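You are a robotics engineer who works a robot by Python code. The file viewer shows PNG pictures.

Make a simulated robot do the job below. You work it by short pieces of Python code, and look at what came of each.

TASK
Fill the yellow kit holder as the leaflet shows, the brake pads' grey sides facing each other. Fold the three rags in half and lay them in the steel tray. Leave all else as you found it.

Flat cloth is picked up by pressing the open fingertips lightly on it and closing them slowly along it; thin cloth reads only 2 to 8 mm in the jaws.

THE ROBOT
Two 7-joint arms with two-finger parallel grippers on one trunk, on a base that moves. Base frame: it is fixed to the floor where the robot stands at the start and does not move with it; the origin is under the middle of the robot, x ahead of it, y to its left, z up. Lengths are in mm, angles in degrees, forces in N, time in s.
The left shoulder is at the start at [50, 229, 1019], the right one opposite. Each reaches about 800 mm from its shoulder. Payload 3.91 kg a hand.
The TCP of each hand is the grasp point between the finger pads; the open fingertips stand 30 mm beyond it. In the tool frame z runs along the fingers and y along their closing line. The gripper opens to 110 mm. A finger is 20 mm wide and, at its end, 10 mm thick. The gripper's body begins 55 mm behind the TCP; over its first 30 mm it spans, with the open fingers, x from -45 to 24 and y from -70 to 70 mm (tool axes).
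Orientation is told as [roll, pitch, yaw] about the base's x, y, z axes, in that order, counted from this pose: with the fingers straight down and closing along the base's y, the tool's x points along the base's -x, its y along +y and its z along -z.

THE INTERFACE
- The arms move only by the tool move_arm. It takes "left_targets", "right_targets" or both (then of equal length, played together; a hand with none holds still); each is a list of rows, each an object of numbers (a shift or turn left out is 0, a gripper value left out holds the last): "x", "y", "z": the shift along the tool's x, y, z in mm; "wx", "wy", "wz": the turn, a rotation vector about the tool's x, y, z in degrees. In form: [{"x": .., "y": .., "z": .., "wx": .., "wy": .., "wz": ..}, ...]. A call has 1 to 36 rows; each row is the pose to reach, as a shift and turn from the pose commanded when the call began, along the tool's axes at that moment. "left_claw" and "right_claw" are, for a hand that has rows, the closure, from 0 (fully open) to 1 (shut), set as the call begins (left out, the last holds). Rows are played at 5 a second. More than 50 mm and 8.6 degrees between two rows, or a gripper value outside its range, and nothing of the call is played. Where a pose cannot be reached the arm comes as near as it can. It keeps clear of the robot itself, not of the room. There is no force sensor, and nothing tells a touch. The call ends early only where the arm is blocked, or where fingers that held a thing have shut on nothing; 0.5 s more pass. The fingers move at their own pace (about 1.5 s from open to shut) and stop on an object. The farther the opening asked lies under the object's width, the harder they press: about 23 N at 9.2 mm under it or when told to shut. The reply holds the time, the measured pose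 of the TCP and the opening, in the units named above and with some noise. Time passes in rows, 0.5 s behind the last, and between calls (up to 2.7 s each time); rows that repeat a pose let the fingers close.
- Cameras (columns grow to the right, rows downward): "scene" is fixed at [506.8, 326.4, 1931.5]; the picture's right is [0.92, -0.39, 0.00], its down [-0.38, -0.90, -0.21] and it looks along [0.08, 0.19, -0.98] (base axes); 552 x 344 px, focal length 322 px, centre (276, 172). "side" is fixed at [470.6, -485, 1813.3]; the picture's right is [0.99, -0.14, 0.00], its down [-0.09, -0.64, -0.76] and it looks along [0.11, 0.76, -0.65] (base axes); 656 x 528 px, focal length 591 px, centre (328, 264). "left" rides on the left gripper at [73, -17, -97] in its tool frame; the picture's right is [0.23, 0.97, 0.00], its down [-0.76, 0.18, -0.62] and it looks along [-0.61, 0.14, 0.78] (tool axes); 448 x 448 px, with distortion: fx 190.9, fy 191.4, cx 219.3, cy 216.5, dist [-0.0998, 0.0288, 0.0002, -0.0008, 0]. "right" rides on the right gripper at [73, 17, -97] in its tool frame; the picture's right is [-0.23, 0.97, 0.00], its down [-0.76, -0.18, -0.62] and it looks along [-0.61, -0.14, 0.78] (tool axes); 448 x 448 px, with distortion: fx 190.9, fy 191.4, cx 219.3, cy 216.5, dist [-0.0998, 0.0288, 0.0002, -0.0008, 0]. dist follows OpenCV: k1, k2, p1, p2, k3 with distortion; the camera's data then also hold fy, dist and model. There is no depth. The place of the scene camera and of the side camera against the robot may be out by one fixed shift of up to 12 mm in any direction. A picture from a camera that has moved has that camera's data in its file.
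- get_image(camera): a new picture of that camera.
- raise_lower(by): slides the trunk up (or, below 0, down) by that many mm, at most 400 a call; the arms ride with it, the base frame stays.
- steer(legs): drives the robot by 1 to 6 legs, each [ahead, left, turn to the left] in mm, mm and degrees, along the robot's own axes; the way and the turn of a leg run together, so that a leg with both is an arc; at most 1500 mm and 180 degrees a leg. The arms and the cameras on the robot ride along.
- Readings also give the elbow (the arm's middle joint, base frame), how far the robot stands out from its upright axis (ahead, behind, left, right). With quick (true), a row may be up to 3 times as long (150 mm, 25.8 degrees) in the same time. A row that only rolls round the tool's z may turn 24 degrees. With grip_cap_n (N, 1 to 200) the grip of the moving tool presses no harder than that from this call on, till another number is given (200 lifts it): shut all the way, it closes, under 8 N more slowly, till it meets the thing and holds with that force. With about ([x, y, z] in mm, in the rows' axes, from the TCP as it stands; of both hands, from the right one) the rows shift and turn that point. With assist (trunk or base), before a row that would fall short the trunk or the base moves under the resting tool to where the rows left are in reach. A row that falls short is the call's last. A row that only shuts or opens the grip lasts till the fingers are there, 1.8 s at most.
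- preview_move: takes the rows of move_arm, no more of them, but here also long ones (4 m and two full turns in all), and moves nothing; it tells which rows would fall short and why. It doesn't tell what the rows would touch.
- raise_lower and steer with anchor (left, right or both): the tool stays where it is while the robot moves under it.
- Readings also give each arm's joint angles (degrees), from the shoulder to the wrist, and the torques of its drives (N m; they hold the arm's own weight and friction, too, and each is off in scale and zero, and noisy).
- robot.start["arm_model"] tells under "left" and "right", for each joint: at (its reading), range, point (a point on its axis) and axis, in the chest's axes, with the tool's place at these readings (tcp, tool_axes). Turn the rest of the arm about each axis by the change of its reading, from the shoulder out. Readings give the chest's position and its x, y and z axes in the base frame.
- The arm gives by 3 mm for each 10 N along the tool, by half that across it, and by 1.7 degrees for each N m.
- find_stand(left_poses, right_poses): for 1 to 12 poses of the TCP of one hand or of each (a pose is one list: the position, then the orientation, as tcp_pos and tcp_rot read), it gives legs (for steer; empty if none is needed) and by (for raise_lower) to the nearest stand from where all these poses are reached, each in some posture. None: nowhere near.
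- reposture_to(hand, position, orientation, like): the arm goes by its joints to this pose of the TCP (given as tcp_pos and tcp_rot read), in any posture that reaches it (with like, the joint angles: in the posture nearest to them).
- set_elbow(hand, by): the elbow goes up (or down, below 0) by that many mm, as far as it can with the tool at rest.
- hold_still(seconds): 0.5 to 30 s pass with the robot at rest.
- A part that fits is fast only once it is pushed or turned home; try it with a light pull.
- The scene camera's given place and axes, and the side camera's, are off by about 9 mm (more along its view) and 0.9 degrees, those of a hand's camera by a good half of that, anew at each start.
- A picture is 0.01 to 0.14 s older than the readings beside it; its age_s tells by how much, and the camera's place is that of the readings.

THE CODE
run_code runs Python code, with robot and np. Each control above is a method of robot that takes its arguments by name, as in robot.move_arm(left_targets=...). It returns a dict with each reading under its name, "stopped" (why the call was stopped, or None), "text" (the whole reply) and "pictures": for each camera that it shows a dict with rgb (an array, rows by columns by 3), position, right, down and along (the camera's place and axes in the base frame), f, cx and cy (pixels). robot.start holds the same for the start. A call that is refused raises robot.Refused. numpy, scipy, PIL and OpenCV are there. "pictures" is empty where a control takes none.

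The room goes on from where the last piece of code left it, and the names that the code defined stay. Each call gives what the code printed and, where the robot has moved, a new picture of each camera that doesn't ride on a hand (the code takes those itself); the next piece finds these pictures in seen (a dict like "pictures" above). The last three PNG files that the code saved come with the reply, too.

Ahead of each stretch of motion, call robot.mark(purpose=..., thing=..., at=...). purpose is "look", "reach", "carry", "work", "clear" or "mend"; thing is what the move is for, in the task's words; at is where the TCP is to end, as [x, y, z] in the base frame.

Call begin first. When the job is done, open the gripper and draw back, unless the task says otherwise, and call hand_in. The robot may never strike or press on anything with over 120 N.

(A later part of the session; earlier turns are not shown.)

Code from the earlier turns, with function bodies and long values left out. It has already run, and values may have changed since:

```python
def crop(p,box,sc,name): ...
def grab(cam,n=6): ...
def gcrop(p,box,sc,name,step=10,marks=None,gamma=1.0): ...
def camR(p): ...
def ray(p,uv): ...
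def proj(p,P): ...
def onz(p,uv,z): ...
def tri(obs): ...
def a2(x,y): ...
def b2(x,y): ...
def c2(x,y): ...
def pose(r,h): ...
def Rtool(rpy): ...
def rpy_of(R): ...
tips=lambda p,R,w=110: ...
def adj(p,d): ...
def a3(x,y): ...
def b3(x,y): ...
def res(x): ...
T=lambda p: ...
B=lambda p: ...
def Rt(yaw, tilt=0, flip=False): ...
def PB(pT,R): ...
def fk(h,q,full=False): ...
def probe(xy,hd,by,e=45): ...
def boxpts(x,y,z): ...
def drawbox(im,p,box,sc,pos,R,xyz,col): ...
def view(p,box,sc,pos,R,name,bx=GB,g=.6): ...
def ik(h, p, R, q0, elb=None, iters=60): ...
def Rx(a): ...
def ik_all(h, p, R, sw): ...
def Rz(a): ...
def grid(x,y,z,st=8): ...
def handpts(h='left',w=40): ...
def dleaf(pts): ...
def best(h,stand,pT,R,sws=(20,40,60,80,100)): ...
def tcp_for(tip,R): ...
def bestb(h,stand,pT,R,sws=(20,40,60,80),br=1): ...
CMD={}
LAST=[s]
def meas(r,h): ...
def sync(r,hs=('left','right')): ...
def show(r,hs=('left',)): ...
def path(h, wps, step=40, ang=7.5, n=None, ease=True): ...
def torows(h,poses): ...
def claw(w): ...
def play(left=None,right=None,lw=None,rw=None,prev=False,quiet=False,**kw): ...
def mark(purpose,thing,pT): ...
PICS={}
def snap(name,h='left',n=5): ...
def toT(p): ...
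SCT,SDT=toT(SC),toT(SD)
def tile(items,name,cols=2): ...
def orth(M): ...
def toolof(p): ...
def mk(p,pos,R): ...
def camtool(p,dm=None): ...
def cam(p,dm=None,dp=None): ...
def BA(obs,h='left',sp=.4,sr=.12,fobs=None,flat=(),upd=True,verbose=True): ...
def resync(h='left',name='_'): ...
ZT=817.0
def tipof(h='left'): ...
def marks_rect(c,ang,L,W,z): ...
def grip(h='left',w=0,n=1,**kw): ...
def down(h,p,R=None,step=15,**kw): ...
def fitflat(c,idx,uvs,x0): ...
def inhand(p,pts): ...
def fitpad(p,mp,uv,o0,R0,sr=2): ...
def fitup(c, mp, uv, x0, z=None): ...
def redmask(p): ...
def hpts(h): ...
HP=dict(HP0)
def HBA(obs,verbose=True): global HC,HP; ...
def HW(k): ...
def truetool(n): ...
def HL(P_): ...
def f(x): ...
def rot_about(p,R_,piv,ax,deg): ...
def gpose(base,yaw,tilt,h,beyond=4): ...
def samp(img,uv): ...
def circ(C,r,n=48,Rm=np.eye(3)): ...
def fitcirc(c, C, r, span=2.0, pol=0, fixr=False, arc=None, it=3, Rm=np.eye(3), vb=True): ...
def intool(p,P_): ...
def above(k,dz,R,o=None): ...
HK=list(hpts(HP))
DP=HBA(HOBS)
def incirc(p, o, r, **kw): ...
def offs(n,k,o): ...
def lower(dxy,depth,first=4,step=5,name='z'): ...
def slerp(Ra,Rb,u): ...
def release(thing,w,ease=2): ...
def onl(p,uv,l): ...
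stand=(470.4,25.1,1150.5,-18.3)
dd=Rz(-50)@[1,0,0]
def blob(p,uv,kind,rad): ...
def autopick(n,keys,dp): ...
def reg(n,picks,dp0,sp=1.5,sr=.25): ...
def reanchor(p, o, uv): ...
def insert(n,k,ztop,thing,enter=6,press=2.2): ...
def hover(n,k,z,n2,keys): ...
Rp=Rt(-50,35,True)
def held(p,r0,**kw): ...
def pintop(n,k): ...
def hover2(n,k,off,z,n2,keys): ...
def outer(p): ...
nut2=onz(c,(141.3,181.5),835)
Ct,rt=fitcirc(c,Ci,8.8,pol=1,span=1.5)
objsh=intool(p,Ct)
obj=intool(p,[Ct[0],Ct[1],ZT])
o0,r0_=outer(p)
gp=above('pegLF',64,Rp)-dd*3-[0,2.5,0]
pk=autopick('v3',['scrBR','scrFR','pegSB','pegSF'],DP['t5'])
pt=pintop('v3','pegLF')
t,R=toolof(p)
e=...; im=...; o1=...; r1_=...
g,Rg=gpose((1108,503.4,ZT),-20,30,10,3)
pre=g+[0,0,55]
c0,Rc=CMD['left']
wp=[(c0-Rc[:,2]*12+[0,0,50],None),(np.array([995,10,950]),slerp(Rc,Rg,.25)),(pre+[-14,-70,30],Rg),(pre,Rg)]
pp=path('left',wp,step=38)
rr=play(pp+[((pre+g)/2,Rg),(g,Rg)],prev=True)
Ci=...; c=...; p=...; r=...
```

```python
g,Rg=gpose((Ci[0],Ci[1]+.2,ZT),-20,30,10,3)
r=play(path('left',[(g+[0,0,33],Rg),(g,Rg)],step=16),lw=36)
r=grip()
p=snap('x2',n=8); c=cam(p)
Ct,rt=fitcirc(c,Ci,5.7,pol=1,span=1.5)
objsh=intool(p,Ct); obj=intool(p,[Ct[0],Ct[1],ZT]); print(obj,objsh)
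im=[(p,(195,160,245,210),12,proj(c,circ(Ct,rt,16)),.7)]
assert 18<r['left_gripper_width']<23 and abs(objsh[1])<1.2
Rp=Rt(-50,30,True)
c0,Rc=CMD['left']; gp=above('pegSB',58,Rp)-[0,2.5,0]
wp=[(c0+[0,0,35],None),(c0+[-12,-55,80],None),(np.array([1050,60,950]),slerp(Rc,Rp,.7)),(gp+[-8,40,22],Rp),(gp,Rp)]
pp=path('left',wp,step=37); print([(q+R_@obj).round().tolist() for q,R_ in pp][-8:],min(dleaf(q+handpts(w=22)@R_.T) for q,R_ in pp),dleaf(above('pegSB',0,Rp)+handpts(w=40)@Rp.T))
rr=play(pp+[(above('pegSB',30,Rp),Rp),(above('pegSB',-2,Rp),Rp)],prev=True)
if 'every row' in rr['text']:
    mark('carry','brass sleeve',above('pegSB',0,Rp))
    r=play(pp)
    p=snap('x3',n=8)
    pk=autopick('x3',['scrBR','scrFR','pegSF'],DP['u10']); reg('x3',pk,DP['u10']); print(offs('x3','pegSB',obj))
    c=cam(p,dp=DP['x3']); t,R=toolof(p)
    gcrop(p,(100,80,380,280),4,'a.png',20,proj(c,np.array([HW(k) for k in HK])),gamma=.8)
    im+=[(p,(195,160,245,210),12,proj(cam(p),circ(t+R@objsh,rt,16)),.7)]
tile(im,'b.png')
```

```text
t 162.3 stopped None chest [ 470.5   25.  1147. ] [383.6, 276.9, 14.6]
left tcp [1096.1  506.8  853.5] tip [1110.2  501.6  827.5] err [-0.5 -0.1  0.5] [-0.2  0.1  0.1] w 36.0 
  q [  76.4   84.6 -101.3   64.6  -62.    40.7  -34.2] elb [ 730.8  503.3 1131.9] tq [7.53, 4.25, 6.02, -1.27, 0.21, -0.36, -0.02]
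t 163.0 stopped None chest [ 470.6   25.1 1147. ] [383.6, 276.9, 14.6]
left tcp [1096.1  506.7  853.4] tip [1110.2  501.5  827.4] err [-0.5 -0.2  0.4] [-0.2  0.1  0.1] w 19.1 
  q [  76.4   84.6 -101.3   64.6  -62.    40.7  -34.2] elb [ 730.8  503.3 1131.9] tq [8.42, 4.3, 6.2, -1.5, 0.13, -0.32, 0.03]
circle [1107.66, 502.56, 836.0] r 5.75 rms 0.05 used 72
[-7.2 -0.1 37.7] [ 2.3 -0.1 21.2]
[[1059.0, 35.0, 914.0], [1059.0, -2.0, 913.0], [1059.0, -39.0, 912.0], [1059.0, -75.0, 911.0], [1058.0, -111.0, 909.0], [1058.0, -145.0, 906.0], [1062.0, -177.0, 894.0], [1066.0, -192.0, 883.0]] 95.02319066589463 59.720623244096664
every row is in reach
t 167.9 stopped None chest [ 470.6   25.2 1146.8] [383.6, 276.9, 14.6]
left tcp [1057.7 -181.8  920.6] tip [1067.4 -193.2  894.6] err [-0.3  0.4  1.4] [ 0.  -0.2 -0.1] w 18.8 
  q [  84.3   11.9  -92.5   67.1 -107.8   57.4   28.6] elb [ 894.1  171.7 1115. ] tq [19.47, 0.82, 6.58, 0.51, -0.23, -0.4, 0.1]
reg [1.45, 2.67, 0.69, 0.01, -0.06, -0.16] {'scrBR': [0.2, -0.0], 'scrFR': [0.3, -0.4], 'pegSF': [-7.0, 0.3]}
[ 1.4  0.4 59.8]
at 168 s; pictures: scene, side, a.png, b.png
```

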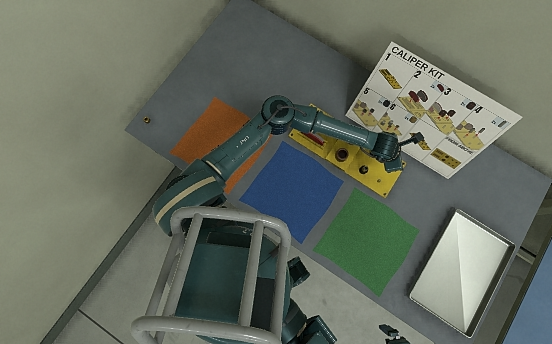

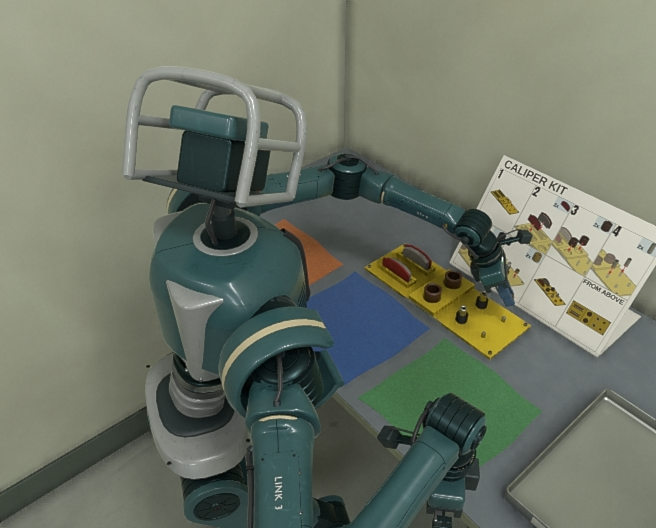

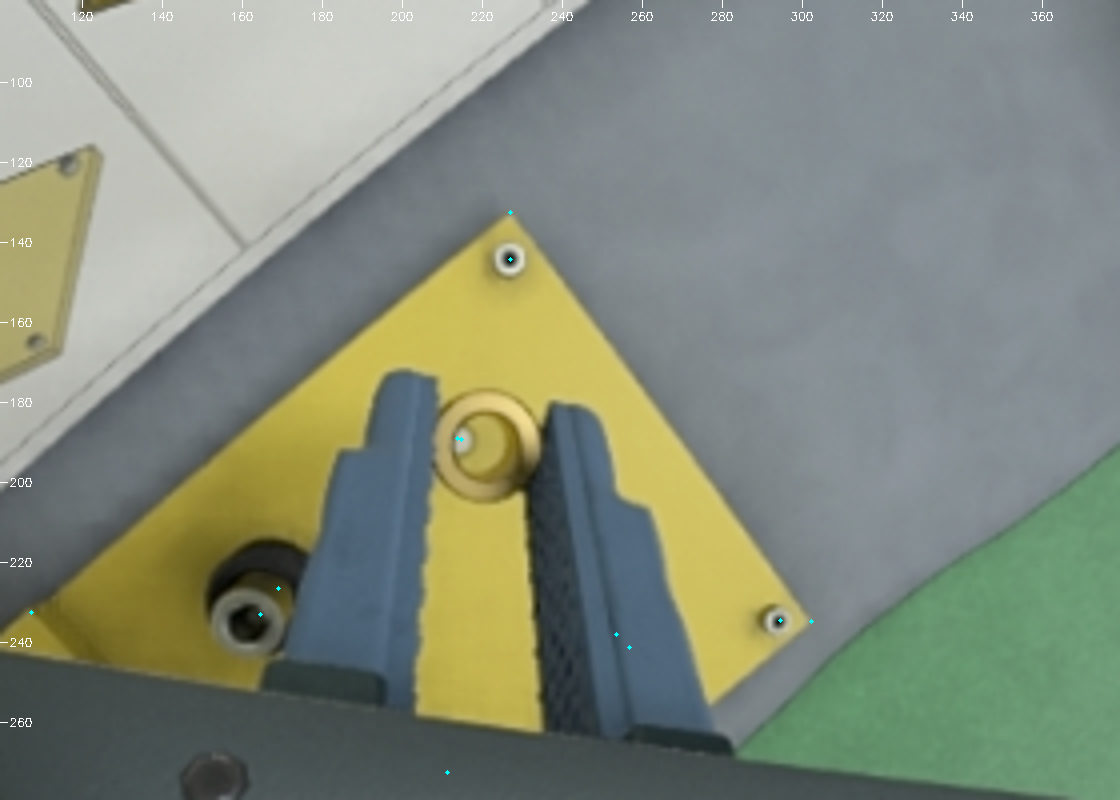

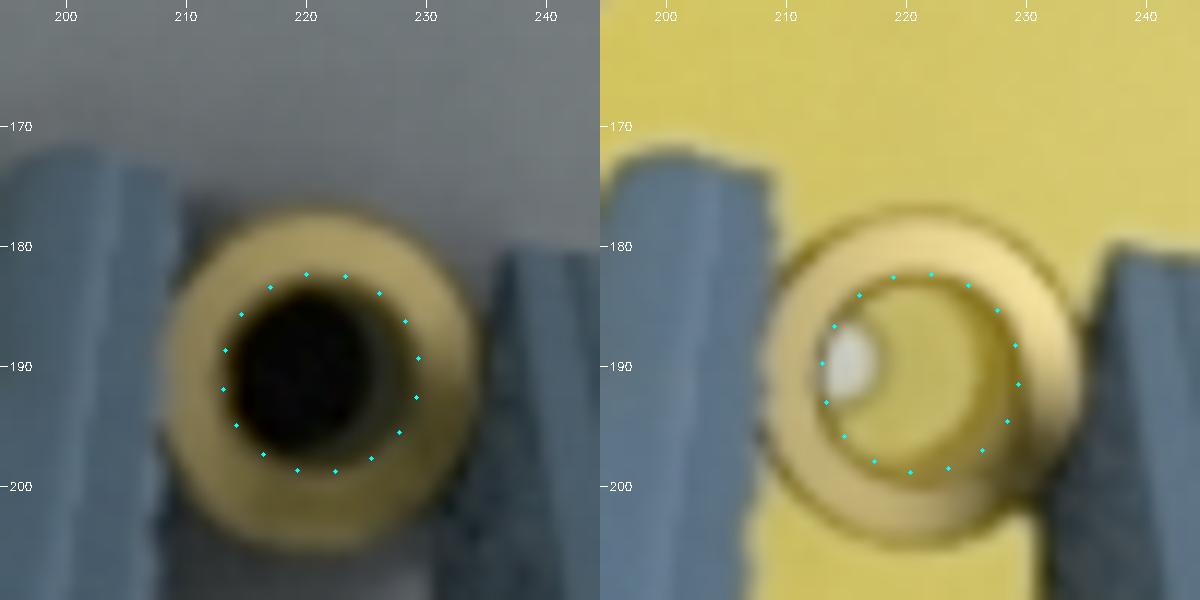

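```python
pk.pop('pegSF'); pk['pegSB']=(214.6,189.7); reg('x3',pk,DP['u10']); print(offs('x3','pegSB',obj))
e=hover('x3','pegSB',HP['zq']+5,'x4',['scrBR','scrFR'])
p=PICS['x4']; c=cam(p,dp=DP['x4']); t,R=toolof(p)
tile([(p,(195,160,245,210),12,np.vstack([proj(cam(p),circ(t+R@obj,5.7,16)),proj(c,circ(HW('pegSB'),3.5,8))]),.8)],'b.png',1)
```

```text
reg [1.37, 2.05, 0.25, 0.11, -0.0, -0.02] {'scrBR': [0.0, 0.1], 'scrFR': [0.0, 0.0], 'pegSB': [-0.1, -0.1]}
[ 1.3 -0.1 59.4]
reg [1.32, 2.27, 0.15, 0.13, 0.0, -0.02] {'scrBR': [-0.0, 0.0], 'scrFR': [-0.0, -0.0]}
hover [ 0.6  0.3 18.3]
at 169 s; pictures: scene, side, b.png
```

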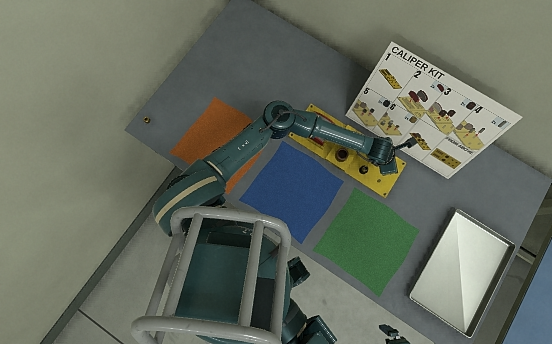

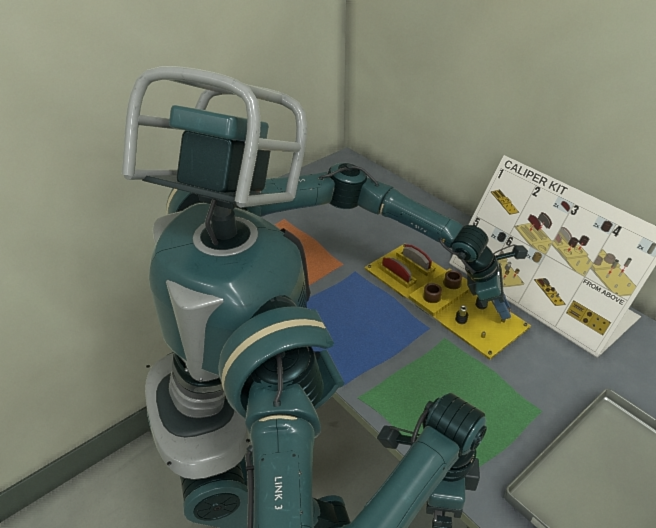

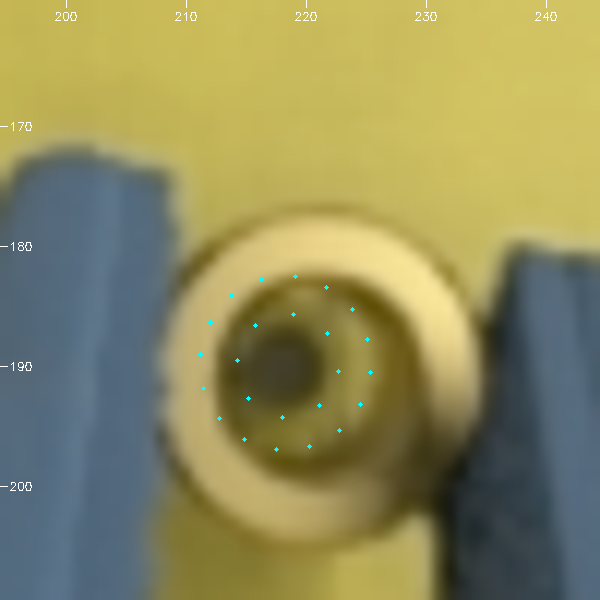

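```python
p,ok=insert('x4','pegSB',HP['zq'],'brass sleeve',enter=5,press=1.5)
t,R=toolof(p)
tile([(p,(195,160,245,210),12,proj(cam(p),circ(t+R@objsh,5.75,16)),.8),(grab('side',6),(465,285,525,345),10,None,.8)],'a.png')
c0,Rc=CMD['left']
for yaw in(35,50):
    g,Rg=gpose((718.3,609.5,ZT),yaw,30,10,3); pre=g+[0,0,58]
    wp=[(c0+[-2,2,58],None),(np.array([1020,0,950]),slerp(Rc,Rg,.15)),(np.array([880,400,950]),slerp(Rc,Rg,.6)),(pre+[25,-25,16],Rg),(pre,Rg)]
    pp=path('left',wp,step=40); print(yaw,len(pp),max((q+handpts(w=40)@R_.T)[:,1].max() for q,R_ in pp+[(g,Rg)]))
    c_=np.array(stand[:3]); Rc_=Rz(stand[3])
    for sw in(50,70,90,110): print(sw,[(round(m),q.round().tolist(),(c_+Rc_@E).round().tolist()) for m,q,E in ik_all('left',Rc_.T@(g-c_),Rc_.T@Rg,sw) if q[5]>0 and m>-15])
    rr=play(pp+[((pre+g)/2,Rg),(g,Rg)],prev=True)
```

```text
t 170.3 stopped None chest [ 470.6   25.1 1146.8] [383.6, 276.9, 14.6]
left tcp [1056.2 -182.4  870.1] tip [1065.9 -193.8  844.1] err [ 0.3 -0.   2.2] [ 0.  -0.2 -0.1] w 18.8 
  q [  79.6   10.6  -94.5   64.3 -111.1   52.7   29. ] elb [ 889.4  166.5 1089.1] tq [18.67, -0.36, 6.35, 0.37, -0.14, -0.42, 0.03]
moved [-0.9 -0.8 -9.5] give [ 0.2 -0.1  1.9]
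now [-0.2 -0.5  8.7]
t 171.0 stopped None chest [ 470.3   25.2 1147. ] [383.6, 276.9, 14.6]
left tcp [1056.1 -182.4  861.2] tip [1065.8 -193.9  835.3] err [ 0.1 -0.1  3.5] [-0.  -0.3 -0.1] w 19.1 
  q [  79.6   10.2  -96.4   63.4 -110.3   50.8   29.3] elb [ 889.   164.3 1088.9] tq [16.76, 0.23, 5.38, 0.31, -0.12, -0.34, 0.1]
end [-0.2 -0.4 -0.2] give [ 0.3 -0.   3.1]
35 27 654.7297540738873
50 [(22, [-44.0, 9.0, 81.0, 118.0, -130.0, 79.0, -3.0], [413.0, 359.0, 932.0])]
70 [(5, [-61.0, 13.0, 73.0, 118.0, -123.0, 65.0, 8.0], [374.0, 393.0, 1001.0])]
90 [(-11, [-77.0, 19.0, 67.0, 118.0, -119.0, 50.0, 18.0], [363.0, 427.0, 1081.0]), (-14, [103.0, 161.0, -113.0, 118.0, -119.0, 50.0, 18.0], [363.0, 427.0, 1081.0])]
110 [(-7, [86.0, 154.0, -118.0, 118.0, -118.0, 35.0, 31.0], [382.0, 457.0, 1160.0])]
every row is in reach
50 27 654.1136444449221
50 [(22, [-44.0, 10.0, 77.0, 121.0, -140.0, 81.0, 16.0], [416.0, 359.0, 930.0])]
70 [(5, [-61.0, 15.0, 70.0, 121.0, -134.0, 69.0, 30.0], [379.0, 398.0, 1000.0])]
90 [(-11, [-77.0, 21.0, 65.0, 121.0, -131.0, 56.0, 43.0], [370.0, 435.0, 1080.0]), (-12, [103.0, 159.0, -115.0, 121.0, -131.0, 56.0, 43.0], [370.0, 435.0, 1080.0])]
110 [(-4, [86.0, 151.0, -118.0, 121.0, -132.0, 43.0, 59.0], [392.0, 466.0, 1161.0])]
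every row is in reach
at 171 s; pictures: scene, side, a.png
```

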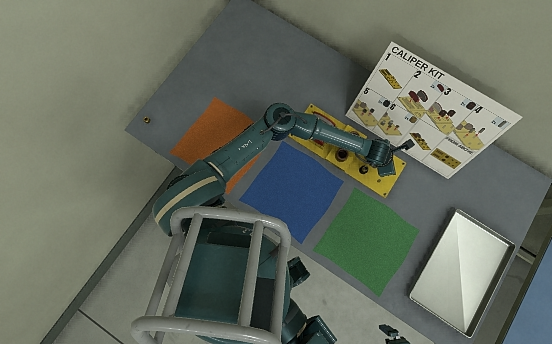

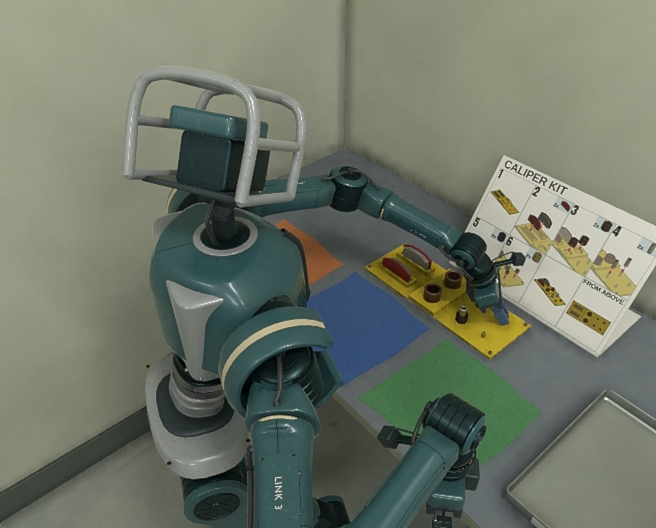

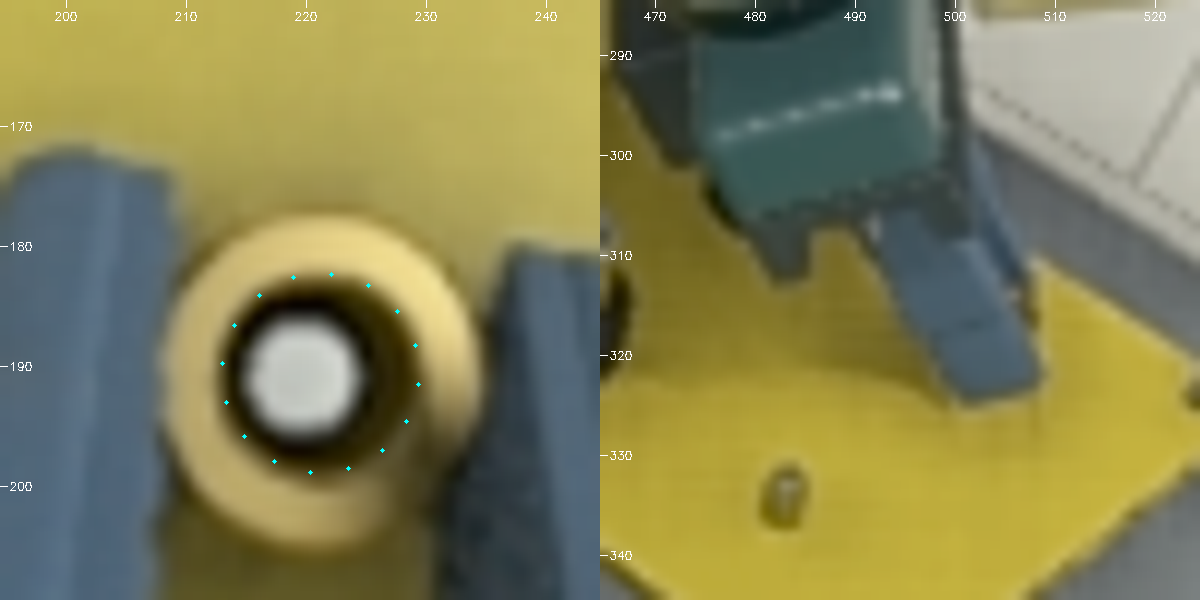

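```python
g,Rg=gpose((718.3,609.5,ZT),45,38,11,3); pre=g+[0,0,55]-Rz(45)@[8,0,0]
wp=[(c0+[-2,2,58],None),(np.array([1020,0,950]),slerp(Rc,Rg,.1)),(np.array([900,400,945]),slerp(Rc,Rg,.5)),(pre+[35,-25,14],Rg),(pre,Rg)]
pp=path('left',wp,step=40); print(len(pp),max((q+handpts(w=40)@R_.T)[:,1].max() for q,R_ in pp+[(g,Rg)]))
rr=play(pp+[((pre+g)/2,Rg),(g,Rg)],prev=True)
if 'every row' in rr['text']:
    release('brass sleeve',36,ease=2)
    mark('reach','brass sleeve',g)
    r=play(path('left',wp,step=40))
    p=snap('y1'); c=cam(p)
    gcrop(p,(0,0,448,280),2.8,'a.png',20,proj(c,circ([718.3,609.5,836],5.7,8)),gamma=.7)
```

```text
27 639.6064852564316
every row is in reach
t 179.1 stopped None chest [ 470.6   25.2 1147.5] [383.6, 276.9, 14.6]
left tcp [700.7 592.6 906.4] tip [713.8 605.6 882.8] err [-1.  -0.3 -0.2] [-0.1 -0.1  0.1] w 36.0 
  q [ -44.4    5.8   85.9  129.  -133.8   80.2    9.4] elb [403.6 342.4 927.8] tq [-6.5, 5.69, 4.35, 4.34, -0.15, -0.42, 0.08]
at 179 s; pictures: scene, side, a.png
```

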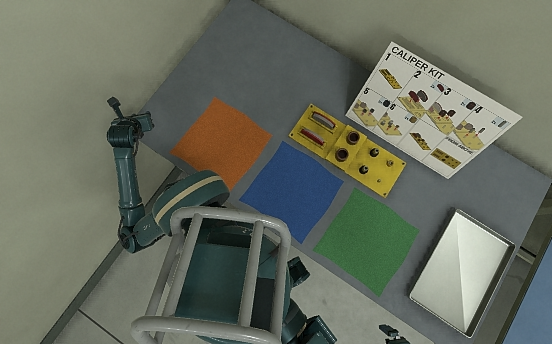

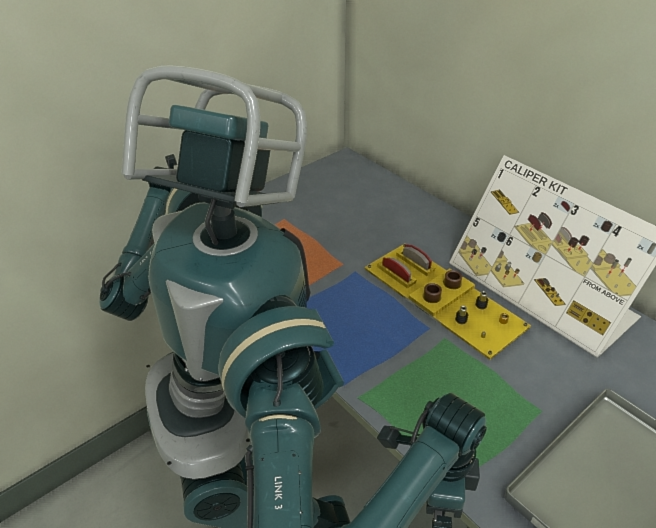

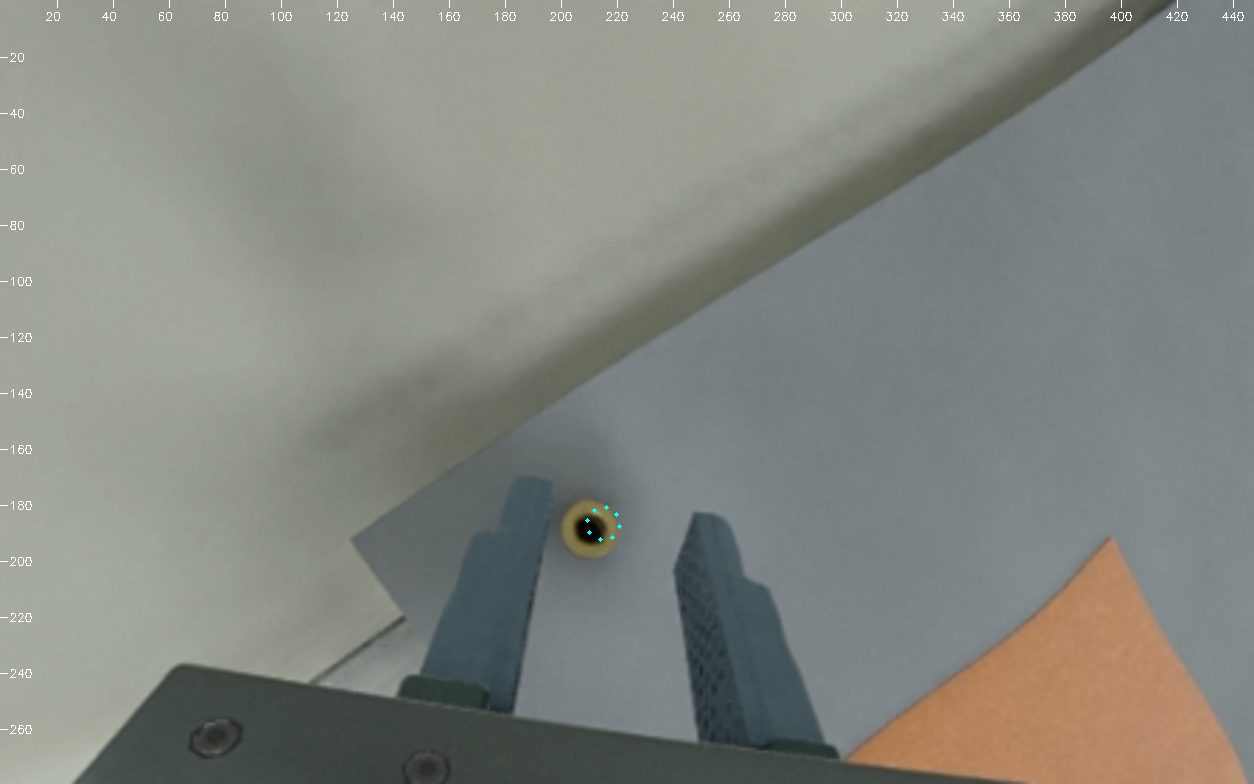

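```python
Ci,ri=fitcirc(c,onz(c,(210.5,188.5),836),5.7,pol=1,span=1.5)
print('table corner',onz(c,(125,191.5),ZT),'edge',onz(c,(300,78),ZT))
g,Rg=gpose((Ci[0]+.6,Ci[1]+.2,ZT+.5),45,38,11,3); print((g+handpts(w=36)@Rg.T)[:,1].max())
r=play(path('left',[(g+[-1,-1,30],Rg),(g,Rg)],step=15))
p=snap('y2',n=3); C,_=fitcirc(cam(p),Ci,5.7,pol=1,span=1.5); print(intool(p,C)); assert abs(intool(p,C)[1])<2.5
r=grip()
p=snap('y3',n=8); c=cam(p)
Ct,rt=fitcirc(c,C,5.7,pol=1,span=1.5)
objsh=intool(p,Ct); obj=intool(p,[Ct[0],Ct[1],ZT]); print(obj,objsh)
tile([(p,(195,160,245,210),12,proj(c,circ(Ct,rt,16)),.7)],'a.png',1)
Rp=Rt(-55,38,True)
c0,Rc=CMD['left']; gp=above('pegSF',58,Rp)-[0,2.5,0]
wp=[(c0+[0,-4,35],None),(c0+[70,-60,85],slerp(Rc,Rp,.25)),(np.array([930,330,950]),slerp(Rc,Rp,.7)),(np.array([965,60,950]),slerp(Rc,Rp,.95)),(gp+[-8,40,22],Rp),(gp,Rp)]
pp=path('left',wp,step=40); print(len(pp),max((q+handpts(w=20)@R_.T)[:,1].max() for q,R_ in pp))
rr=play(pp+[(above('pegSF',30,Rp),Rp),(above('pegSF',-2,Rp),Rp)],prev=True)
for q,R_ in pp[::4]+[pp[-1]]: print(q,bestb('left',stand,q,R_,(30,50,70)))
```

```text
circle [713.51, 610.25, 836.0] r 5.52 rms 0.1 used 72
table corner [640.8 658.8 817. ] edge [882.9 661.8 817. ]
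640.5538721414921
t 180.6 stopped None chest [ 470.6   25.2 1147.5] [383.6, 276.9, 14.6]
left tcp [702.8 598.9 852. ] tip [715.8 611.9 828.4] err [-0.4 -0.6 -0.1] [-0.1 -0.1  0.1] w 36.0 
  q [ -41.4    2.4   80.   123.2 -139.    72.     5.2] elb [408.7 321.  914. ] tq [-5.46, 5.35, 4.3, 5.31, -0.13, -0.42, 0.07]
circle [713.66, 610.52, 836.0] r 6.0 rms 0.1 used 72
[ 2.9 -0.7 22.5]
t 181.3 stopped None chest [ 470.6   25.2 1147.5] [383.6, 276.9, 14.6]
left tcp [702.7 598.7 851.9] tip [715.8 611.7 828.3] err [-0.4 -0.8 -0.2] [-0.1 -0.1  0.1] w 19.1 
  q [ -41.4    2.4   79.9  123.2 -139.    72.     5.2] elb [408.7 321.  914. ] tq [-6.03, 5.96, 4.47, 5.22, -0.04, -0.42, 0.04]
circle [713.9, 610.48, 836.0] r 5.92 rms 0.2 used 72
[-8.5 -0.5 37.6] [ 3.2 -0.5 22.6]
25 638.7874935550642
every row is in reach
[703.2 597.7 874.2] [(30, 19, [-27, 3, 89, 125, -143, 85, -6], [466, 303, 876]), (50, 19, [-45, 4, 81, 125, -137, 73, 8], [400, 334, 929]), (70, 4, [-62, 8, 73, 125, -134, 61, 22], [358, 370, 1001])]
[778.4 534.5 938. ] [(30, 13, [-28, 14, 86, 131, -128, 97, -11], [488, 360, 889]), (50, 13, [-47, 16, 82, 131, -120, 82, -1], [423, 393, 948]), (70, 1, [-65, 19, 78, 131, -115, 65, 8], [383, 423, 1027])]
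[887.3 414.9 948.2] [(30, 11, [-20, 25, 62, 133, -125, 99, -10], [557, 395, 891]), (50, 11, [-38, 34, 62, 133, -118, 83, -1], [510, 451, 951]), (70, 7, [-59, 42, 67, 133, -113, 66, 7], [485, 494, 1031])]
[942.  271.2 950. ] [(30, 10, [-6, 31, 33, 134, -128, 99, -7], [634, 392, 891]), (50, 10, [-19, 47, 33, 134, -120, 84, 3], [616, 464, 951]), (70, 10, [-37, 62, 39, 134, -115, 67, 12], [612, 513, 1032])]
[961.2 111.4 950. ] [(30, 14, [14, 30, -2, 130, -136, 98, 1], [720, 347, 895]), (50, 14, [17, 48, -13, 130, -128, 84, 14], [738, 416, 954]), (70, 14, [29, 64, -32, 130, -123, 69, 25], [757, 461, 1033])]
[969.5 -49.2 947.3] [(30, 17, [34, 18, -29, 115, -147, 94, 9], [787, 253, 912]), (50, 27, [45, 31, -45, 115, -137, 83, 23], [827, 305, 966]), (70, 29, [61, 41, -66, 115, -129, 70, 35], [858, 336, 1039])]
[ 982.3 -178.7  917.8] [(30, 10, [43, 4, -42, 91, -154, 82, 11], [804, 163, 935]), (50, 22, [54, 13, -58, 91, -142, 74, 24], [847, 197, 979]), (70, 32, [67, 18, -76, 91, -132, 65, 35], [880, 214, 1039])]
[ 982.3 -178.7  917.8] [(30, 10, [43, 4, -42, 91, -154, 82, 11], [804, 163, 935]), (50, 22, [54, 13, -58, 91, -142, 74, 24], [847, 197, 979]), (70, 32, [67, 18, -76, 91, -132, 65, 35], [880, 214, 1039])]
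at 181 s; pictures: scene, side, a.png
```

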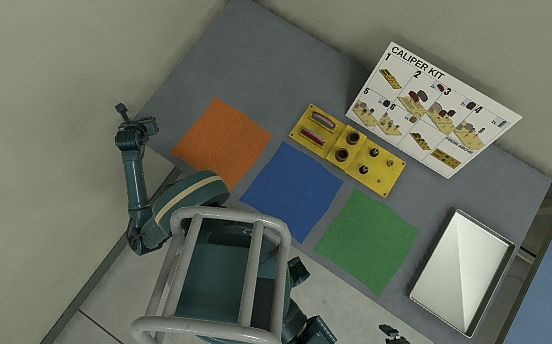

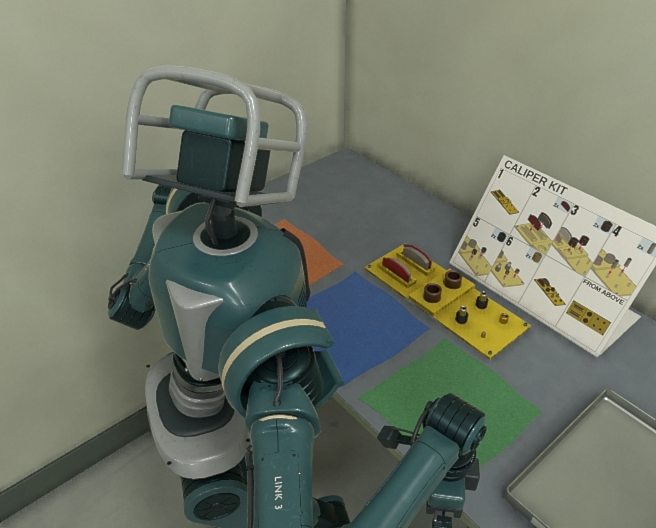

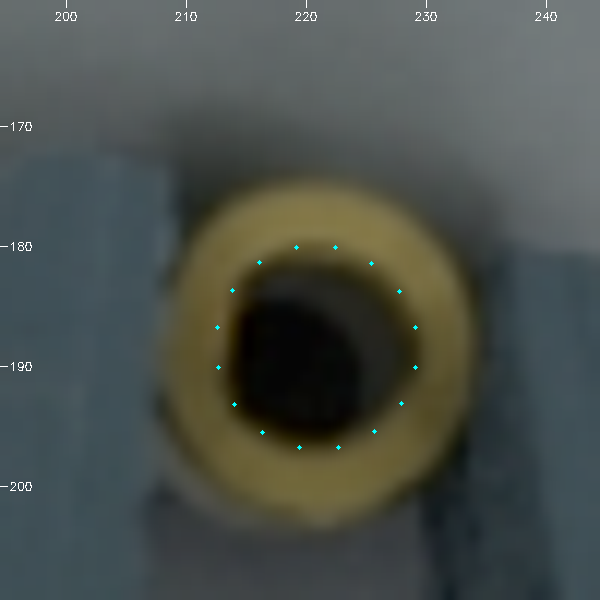

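```python
mark('carry','brass sleeve',above('pegSF',0,Rp))
r=play(pp)
p=snap('y4',n=8); c=cam(p,dp=DP['t5']); t,R=toolof(p)
gcrop(p,(60,40,380,280),3.8,'a.png',20,proj(c,np.array([HW(k) for k in HK])),gamma=.8)
tile([(p,(195,160,245,210),12,proj(cam(p),np.vstack([circ(t+R@objsh,5.75,16),circ(t+R@obj,5.2,8)])),.8)],'b.png',1)
```

```text
t 186.8 stopped None chest [ 470.6   25.2 1147.1] [383.6, 276.9, 14.6]
left tcp [ 982.  -179.2  919.6] tip [ 992.8 -194.3  896. ] err [-0.3 -0.6  1.8] [ 0.  -0.2  0.4] w 19.1 
  q [  49.3    8.9  -50.1   91.2 -147.6   79.1   19.1] elb [830.3 181.6 955. ] tq [15.85, -0.83, 5.3, 4.88, -0.1, -0.51, -0.02]
at 187 s; pictures: scene, side, a.png, b.png
```

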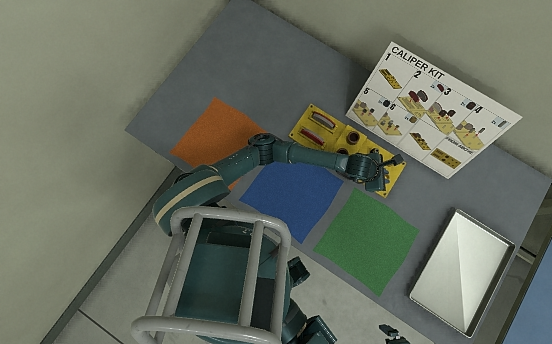

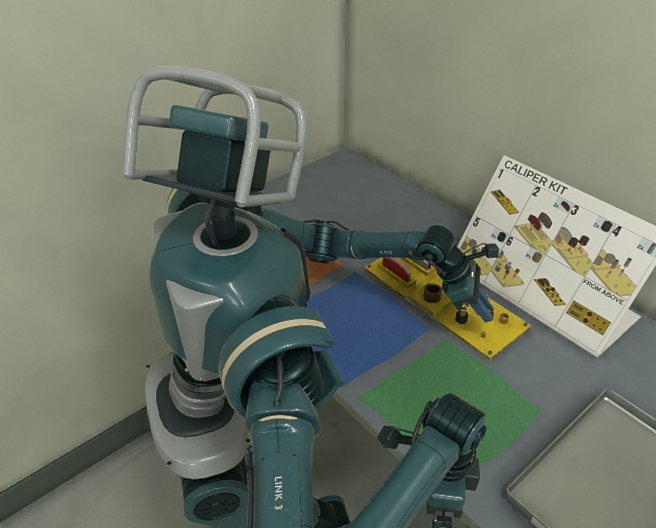

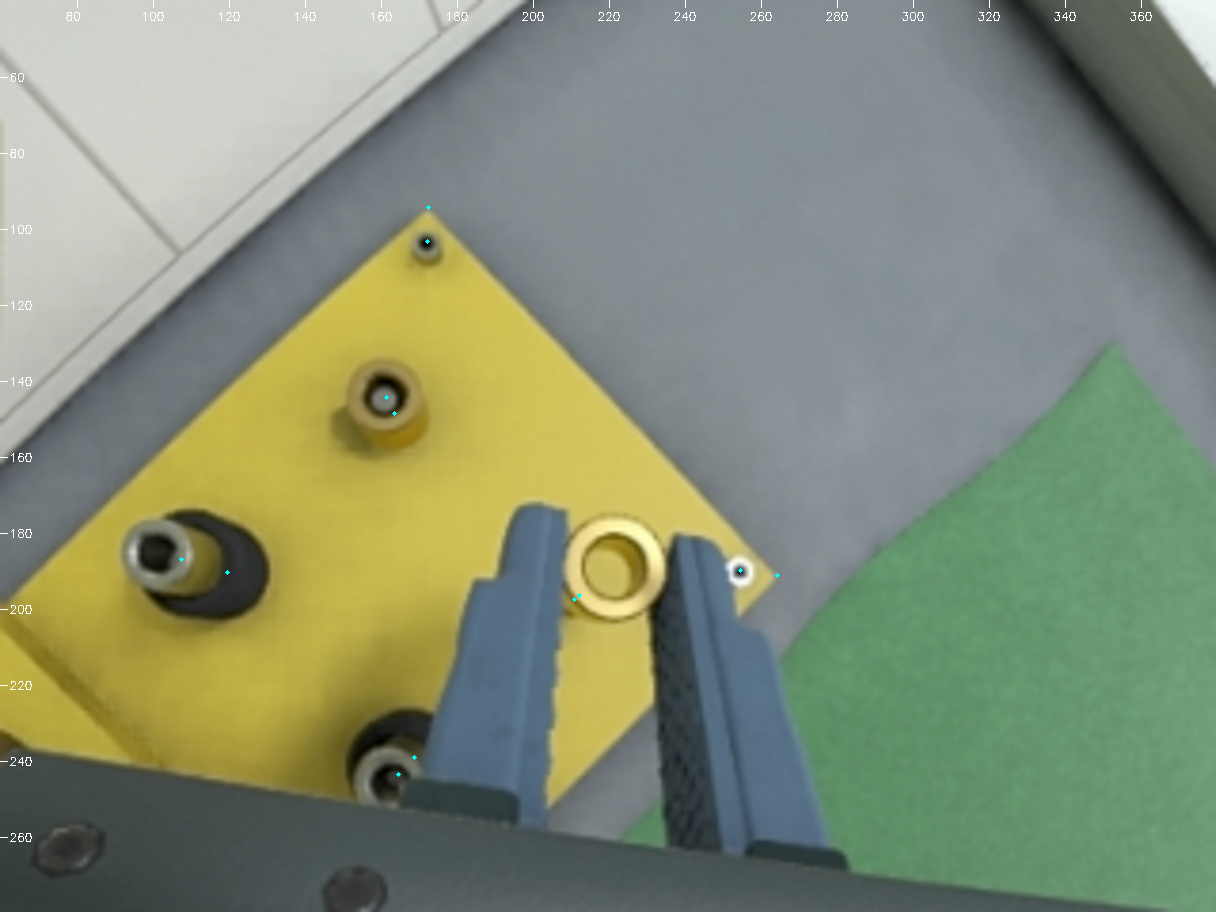

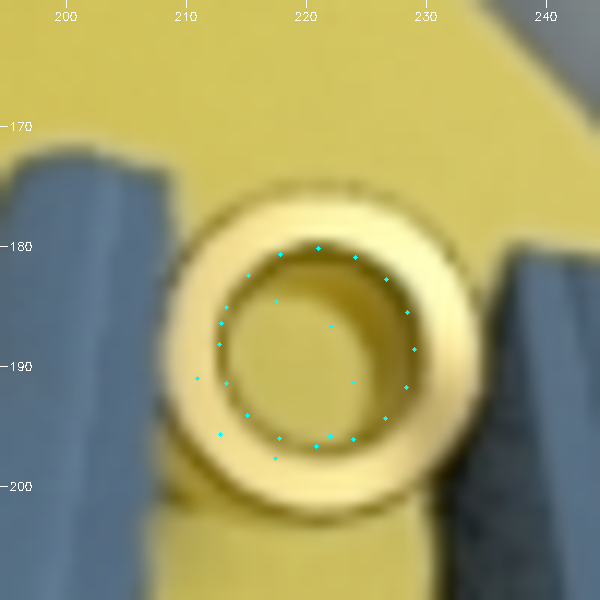

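```python
obj[1]=0; objsh[1]=0
pk=autopick('y4',['scrBR','scrFR','pegSB'],DP['t5']); reg('y4',pk,DP['t5']); print(offs('y4','pegSF',obj))
e=hover('y4','pegSF',HP['zq']+5,'y5',['scrBR','scrFR','pegSB'])
p=PICS['y5']; c=cam(p,dp=DP['y5']); t,R=toolof(p)
im=[(p,(195,160,245,210),12,np.vstack([proj(cam(p),circ(t+R@obj,5.2,16)),proj(c,circ(HW('pegSF'),3.5,8))]),.8)]
if np.abs(e[:2]).max()<1.5:
    p,ok=insert('y5','pegSF',HP['zq'],'brass sleeve',enter=5,press=1.5)
    im+=[(p,(195,160,245,210),12,None,.8)]
tile(im,'b.png')
```

```text
reg [0.4, 1.82, 0.11, 0.17, -0.13, -0.03] {'scrBR': [-0.0, -0.0], 'scrFR': [-0.0, 0.0], 'pegSB': [0.1, -0.0]}
[-0.1 -1.4 59.8]
reg [0.47, 1.87, 0.11, 0.16, -0.17, -0.03] {'scrBR': [-0.1, -0.1], 'scrFR': [-0.1, 0.1], 'pegSB': [0.2, 0.1]}
hover [ 0.5  0.2 18.2]
t 189.5 stopped None chest [ 470.6   25.2 1147.1] [383.6, 276.9, 14.6]
left tcp [ 982.1 -178.2  868.5] tip [ 992.8 -193.2  844.9] err [ 0.2 -0.7  2.4] [ 0.  -0.1  0.3] w 19.1 
  q [  45.     9.7  -52.4   88.1 -150.    72.1   18.3] elb [816.8 190.4 938. ] tq [15.11, -1.55, 4.55, 5.07, -0.19, -0.47, 0.01]
moved [-0.5 -0.6 -9.8] give [ 0.1 -0.8  1.9]
now [ 0.  -0.4  8.4]
t 190.1 stopped None chest [ 470.2   25.4 1147.2] [383.6, 276.9, 14.6]
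left tcp [ 981.6 -178.1  860.3] tip [ 992.4 -193.3  836.8] err [-0.3 -0.7  4.1] [-0.2 -0.3  0.4] w 19.1 
  q [  44.3    9.8  -52.7   87.5 -150.6   70.7   18.2] elb [813.7 191.3 934.7] tq [12.63, -0.77, 3.47, 4.22, -0.03, -0.28, 0.01]
end [-0.1 -0.4  0.6] give [-0.2 -0.7  3.9]
at 190 s; pictures: scene, side, b.png
```

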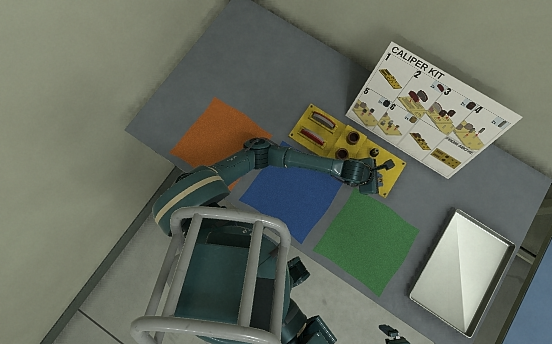

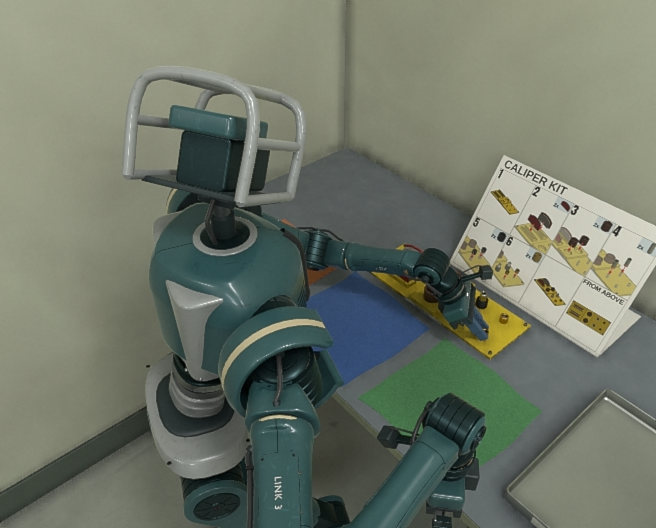

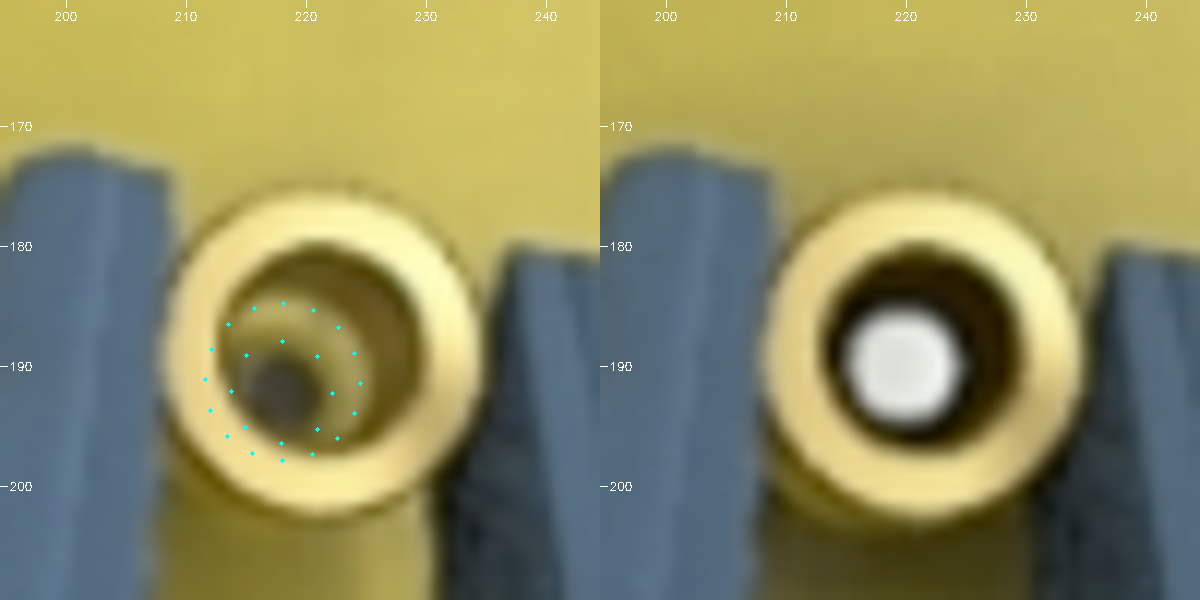

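```python
CMD['right']=meas(LAST[0],'right'); pr=snap('R1','right'); CMD['right']=toolof(pr); show(LAST[0],('right',))
gcrop(pr,(0,0,448,300),2.7,'a.png',20,gamma=.8)
tile([(pr,(115,180,175,240),10),(pr,(275,145,335,205),10)],'b.png')
for uv in [(552,236),(520,300),(497,343)]: print('other table',onz(SCT,uv,817))
for k,uv in {'tBL':a3(852,333),'tBR':a3(1038,452),'tFR':a3(884,762),'tFL':a3(686,636)}.items(): print(k,onz(SCT,uv,819))
print(tri([(SCT,a3(852,333)),(SDT,b3(992,536))]))
def allb(h,stand,pT,R,sws):
    c=np.array(stand[:3],float); Rc=Rz(stand[3]); o=[]
    for sw in sws:
        for m,q,E in ik_all(h,Rc.T@(np.array(pT,float)-c),Rc.T@R,sw):
            if q[5]>0 and m>-12: o.append((sw,round(m),q.round().astype(int).tolist(),(c+Rc@E).round().astype(int).tolist()))
    return o
S1=(470.5,25,1147,-18.3)
for nm,h,pT,R in [('pickL','left',(795,448,847),Rt(90)),('pickR','right',(795,238,847),Rt(90)),('pickR-','right',(795,238,847),Rt(-90)),('upL','left',(795,448,990),Rt(90)),('upR','right',(795,238,990),Rt(90))]:
    print(nm); [print('   ',x) for x in allb(h,S1,pT,R,(50,70,90,110))]
```

```text
t 190.1 stopped None chest [ 470.2   25.4 1147.2] [383.6, 276.9, 14.6]
right tcp [ 552.7 -423.5  982.1] tip [ 552.8 -423.5  952.1] err [-0.2  0.8 -0.5] [-0.   0.  -0.1] w 109.9 
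  q [  99.9  113.2  -91.2  140.9  -86.4   97.8 -122.3] elb [ 255.7 -453.5 1129. ] tq [1.04, -2.41, 4.29, 0.53, 0.08, -0.16, -0.09]
other table [1156.9 -775.   817. ]
other table [ 908.5 -770.1  817. ]
other table [ 750.1 -763.2  817. ]
tBL [1046.7 -466.4  819. ]
tBR [1044.8 -661.5  819. ]
tFR [ 724.7 -662.   819. ]
tFL [ 719.6 -465.9  819. ]
(array([1040.7, -460.5,  827.9]), [2.8, 2.8])
pickL
    (50, 2, [-35, 32, 54, 124, -129, 113, -89], [514, 437, 932])
    (50, -1, [145, 148, -126, 124, -129, 113, -89], [514, 437, 932])
    (70, 13, [-53, 42, 54, 124, -117, 98, -79], [499, 488, 1005])
    (70, 9, [127, 138, -126, 124, -117, 98, -79], [499, 488, 1005])
    (90, -8, [-74, 51, 60, 124, -108, 81, -72], [508, 521, 1089])
    (90, 18, [106, 129, -120, 124, -108, 81, -72], [508, 521, 1089])
    (110, 20, [78, 121, -107, 124, -101, 64, -68], [540, 532, 1172])
pickR
pickR-
upL
    (70, 0, [-66, 53, 85, 128, -93, 111, -71], [523, 521, 1074])
    (70, 4, [114, 127, -95, 128, -92, 111, -71], [523, 521, 1074])
    (90, 16, [85, 128, -81, 128, -84, 93, -71], [505, 525, 1165])
    (110, 14, [59, 133, -70, 128, -76, 75, -75], [510, 507, 1255])
upR
at 190 s; pictures: a.png, b.png
```

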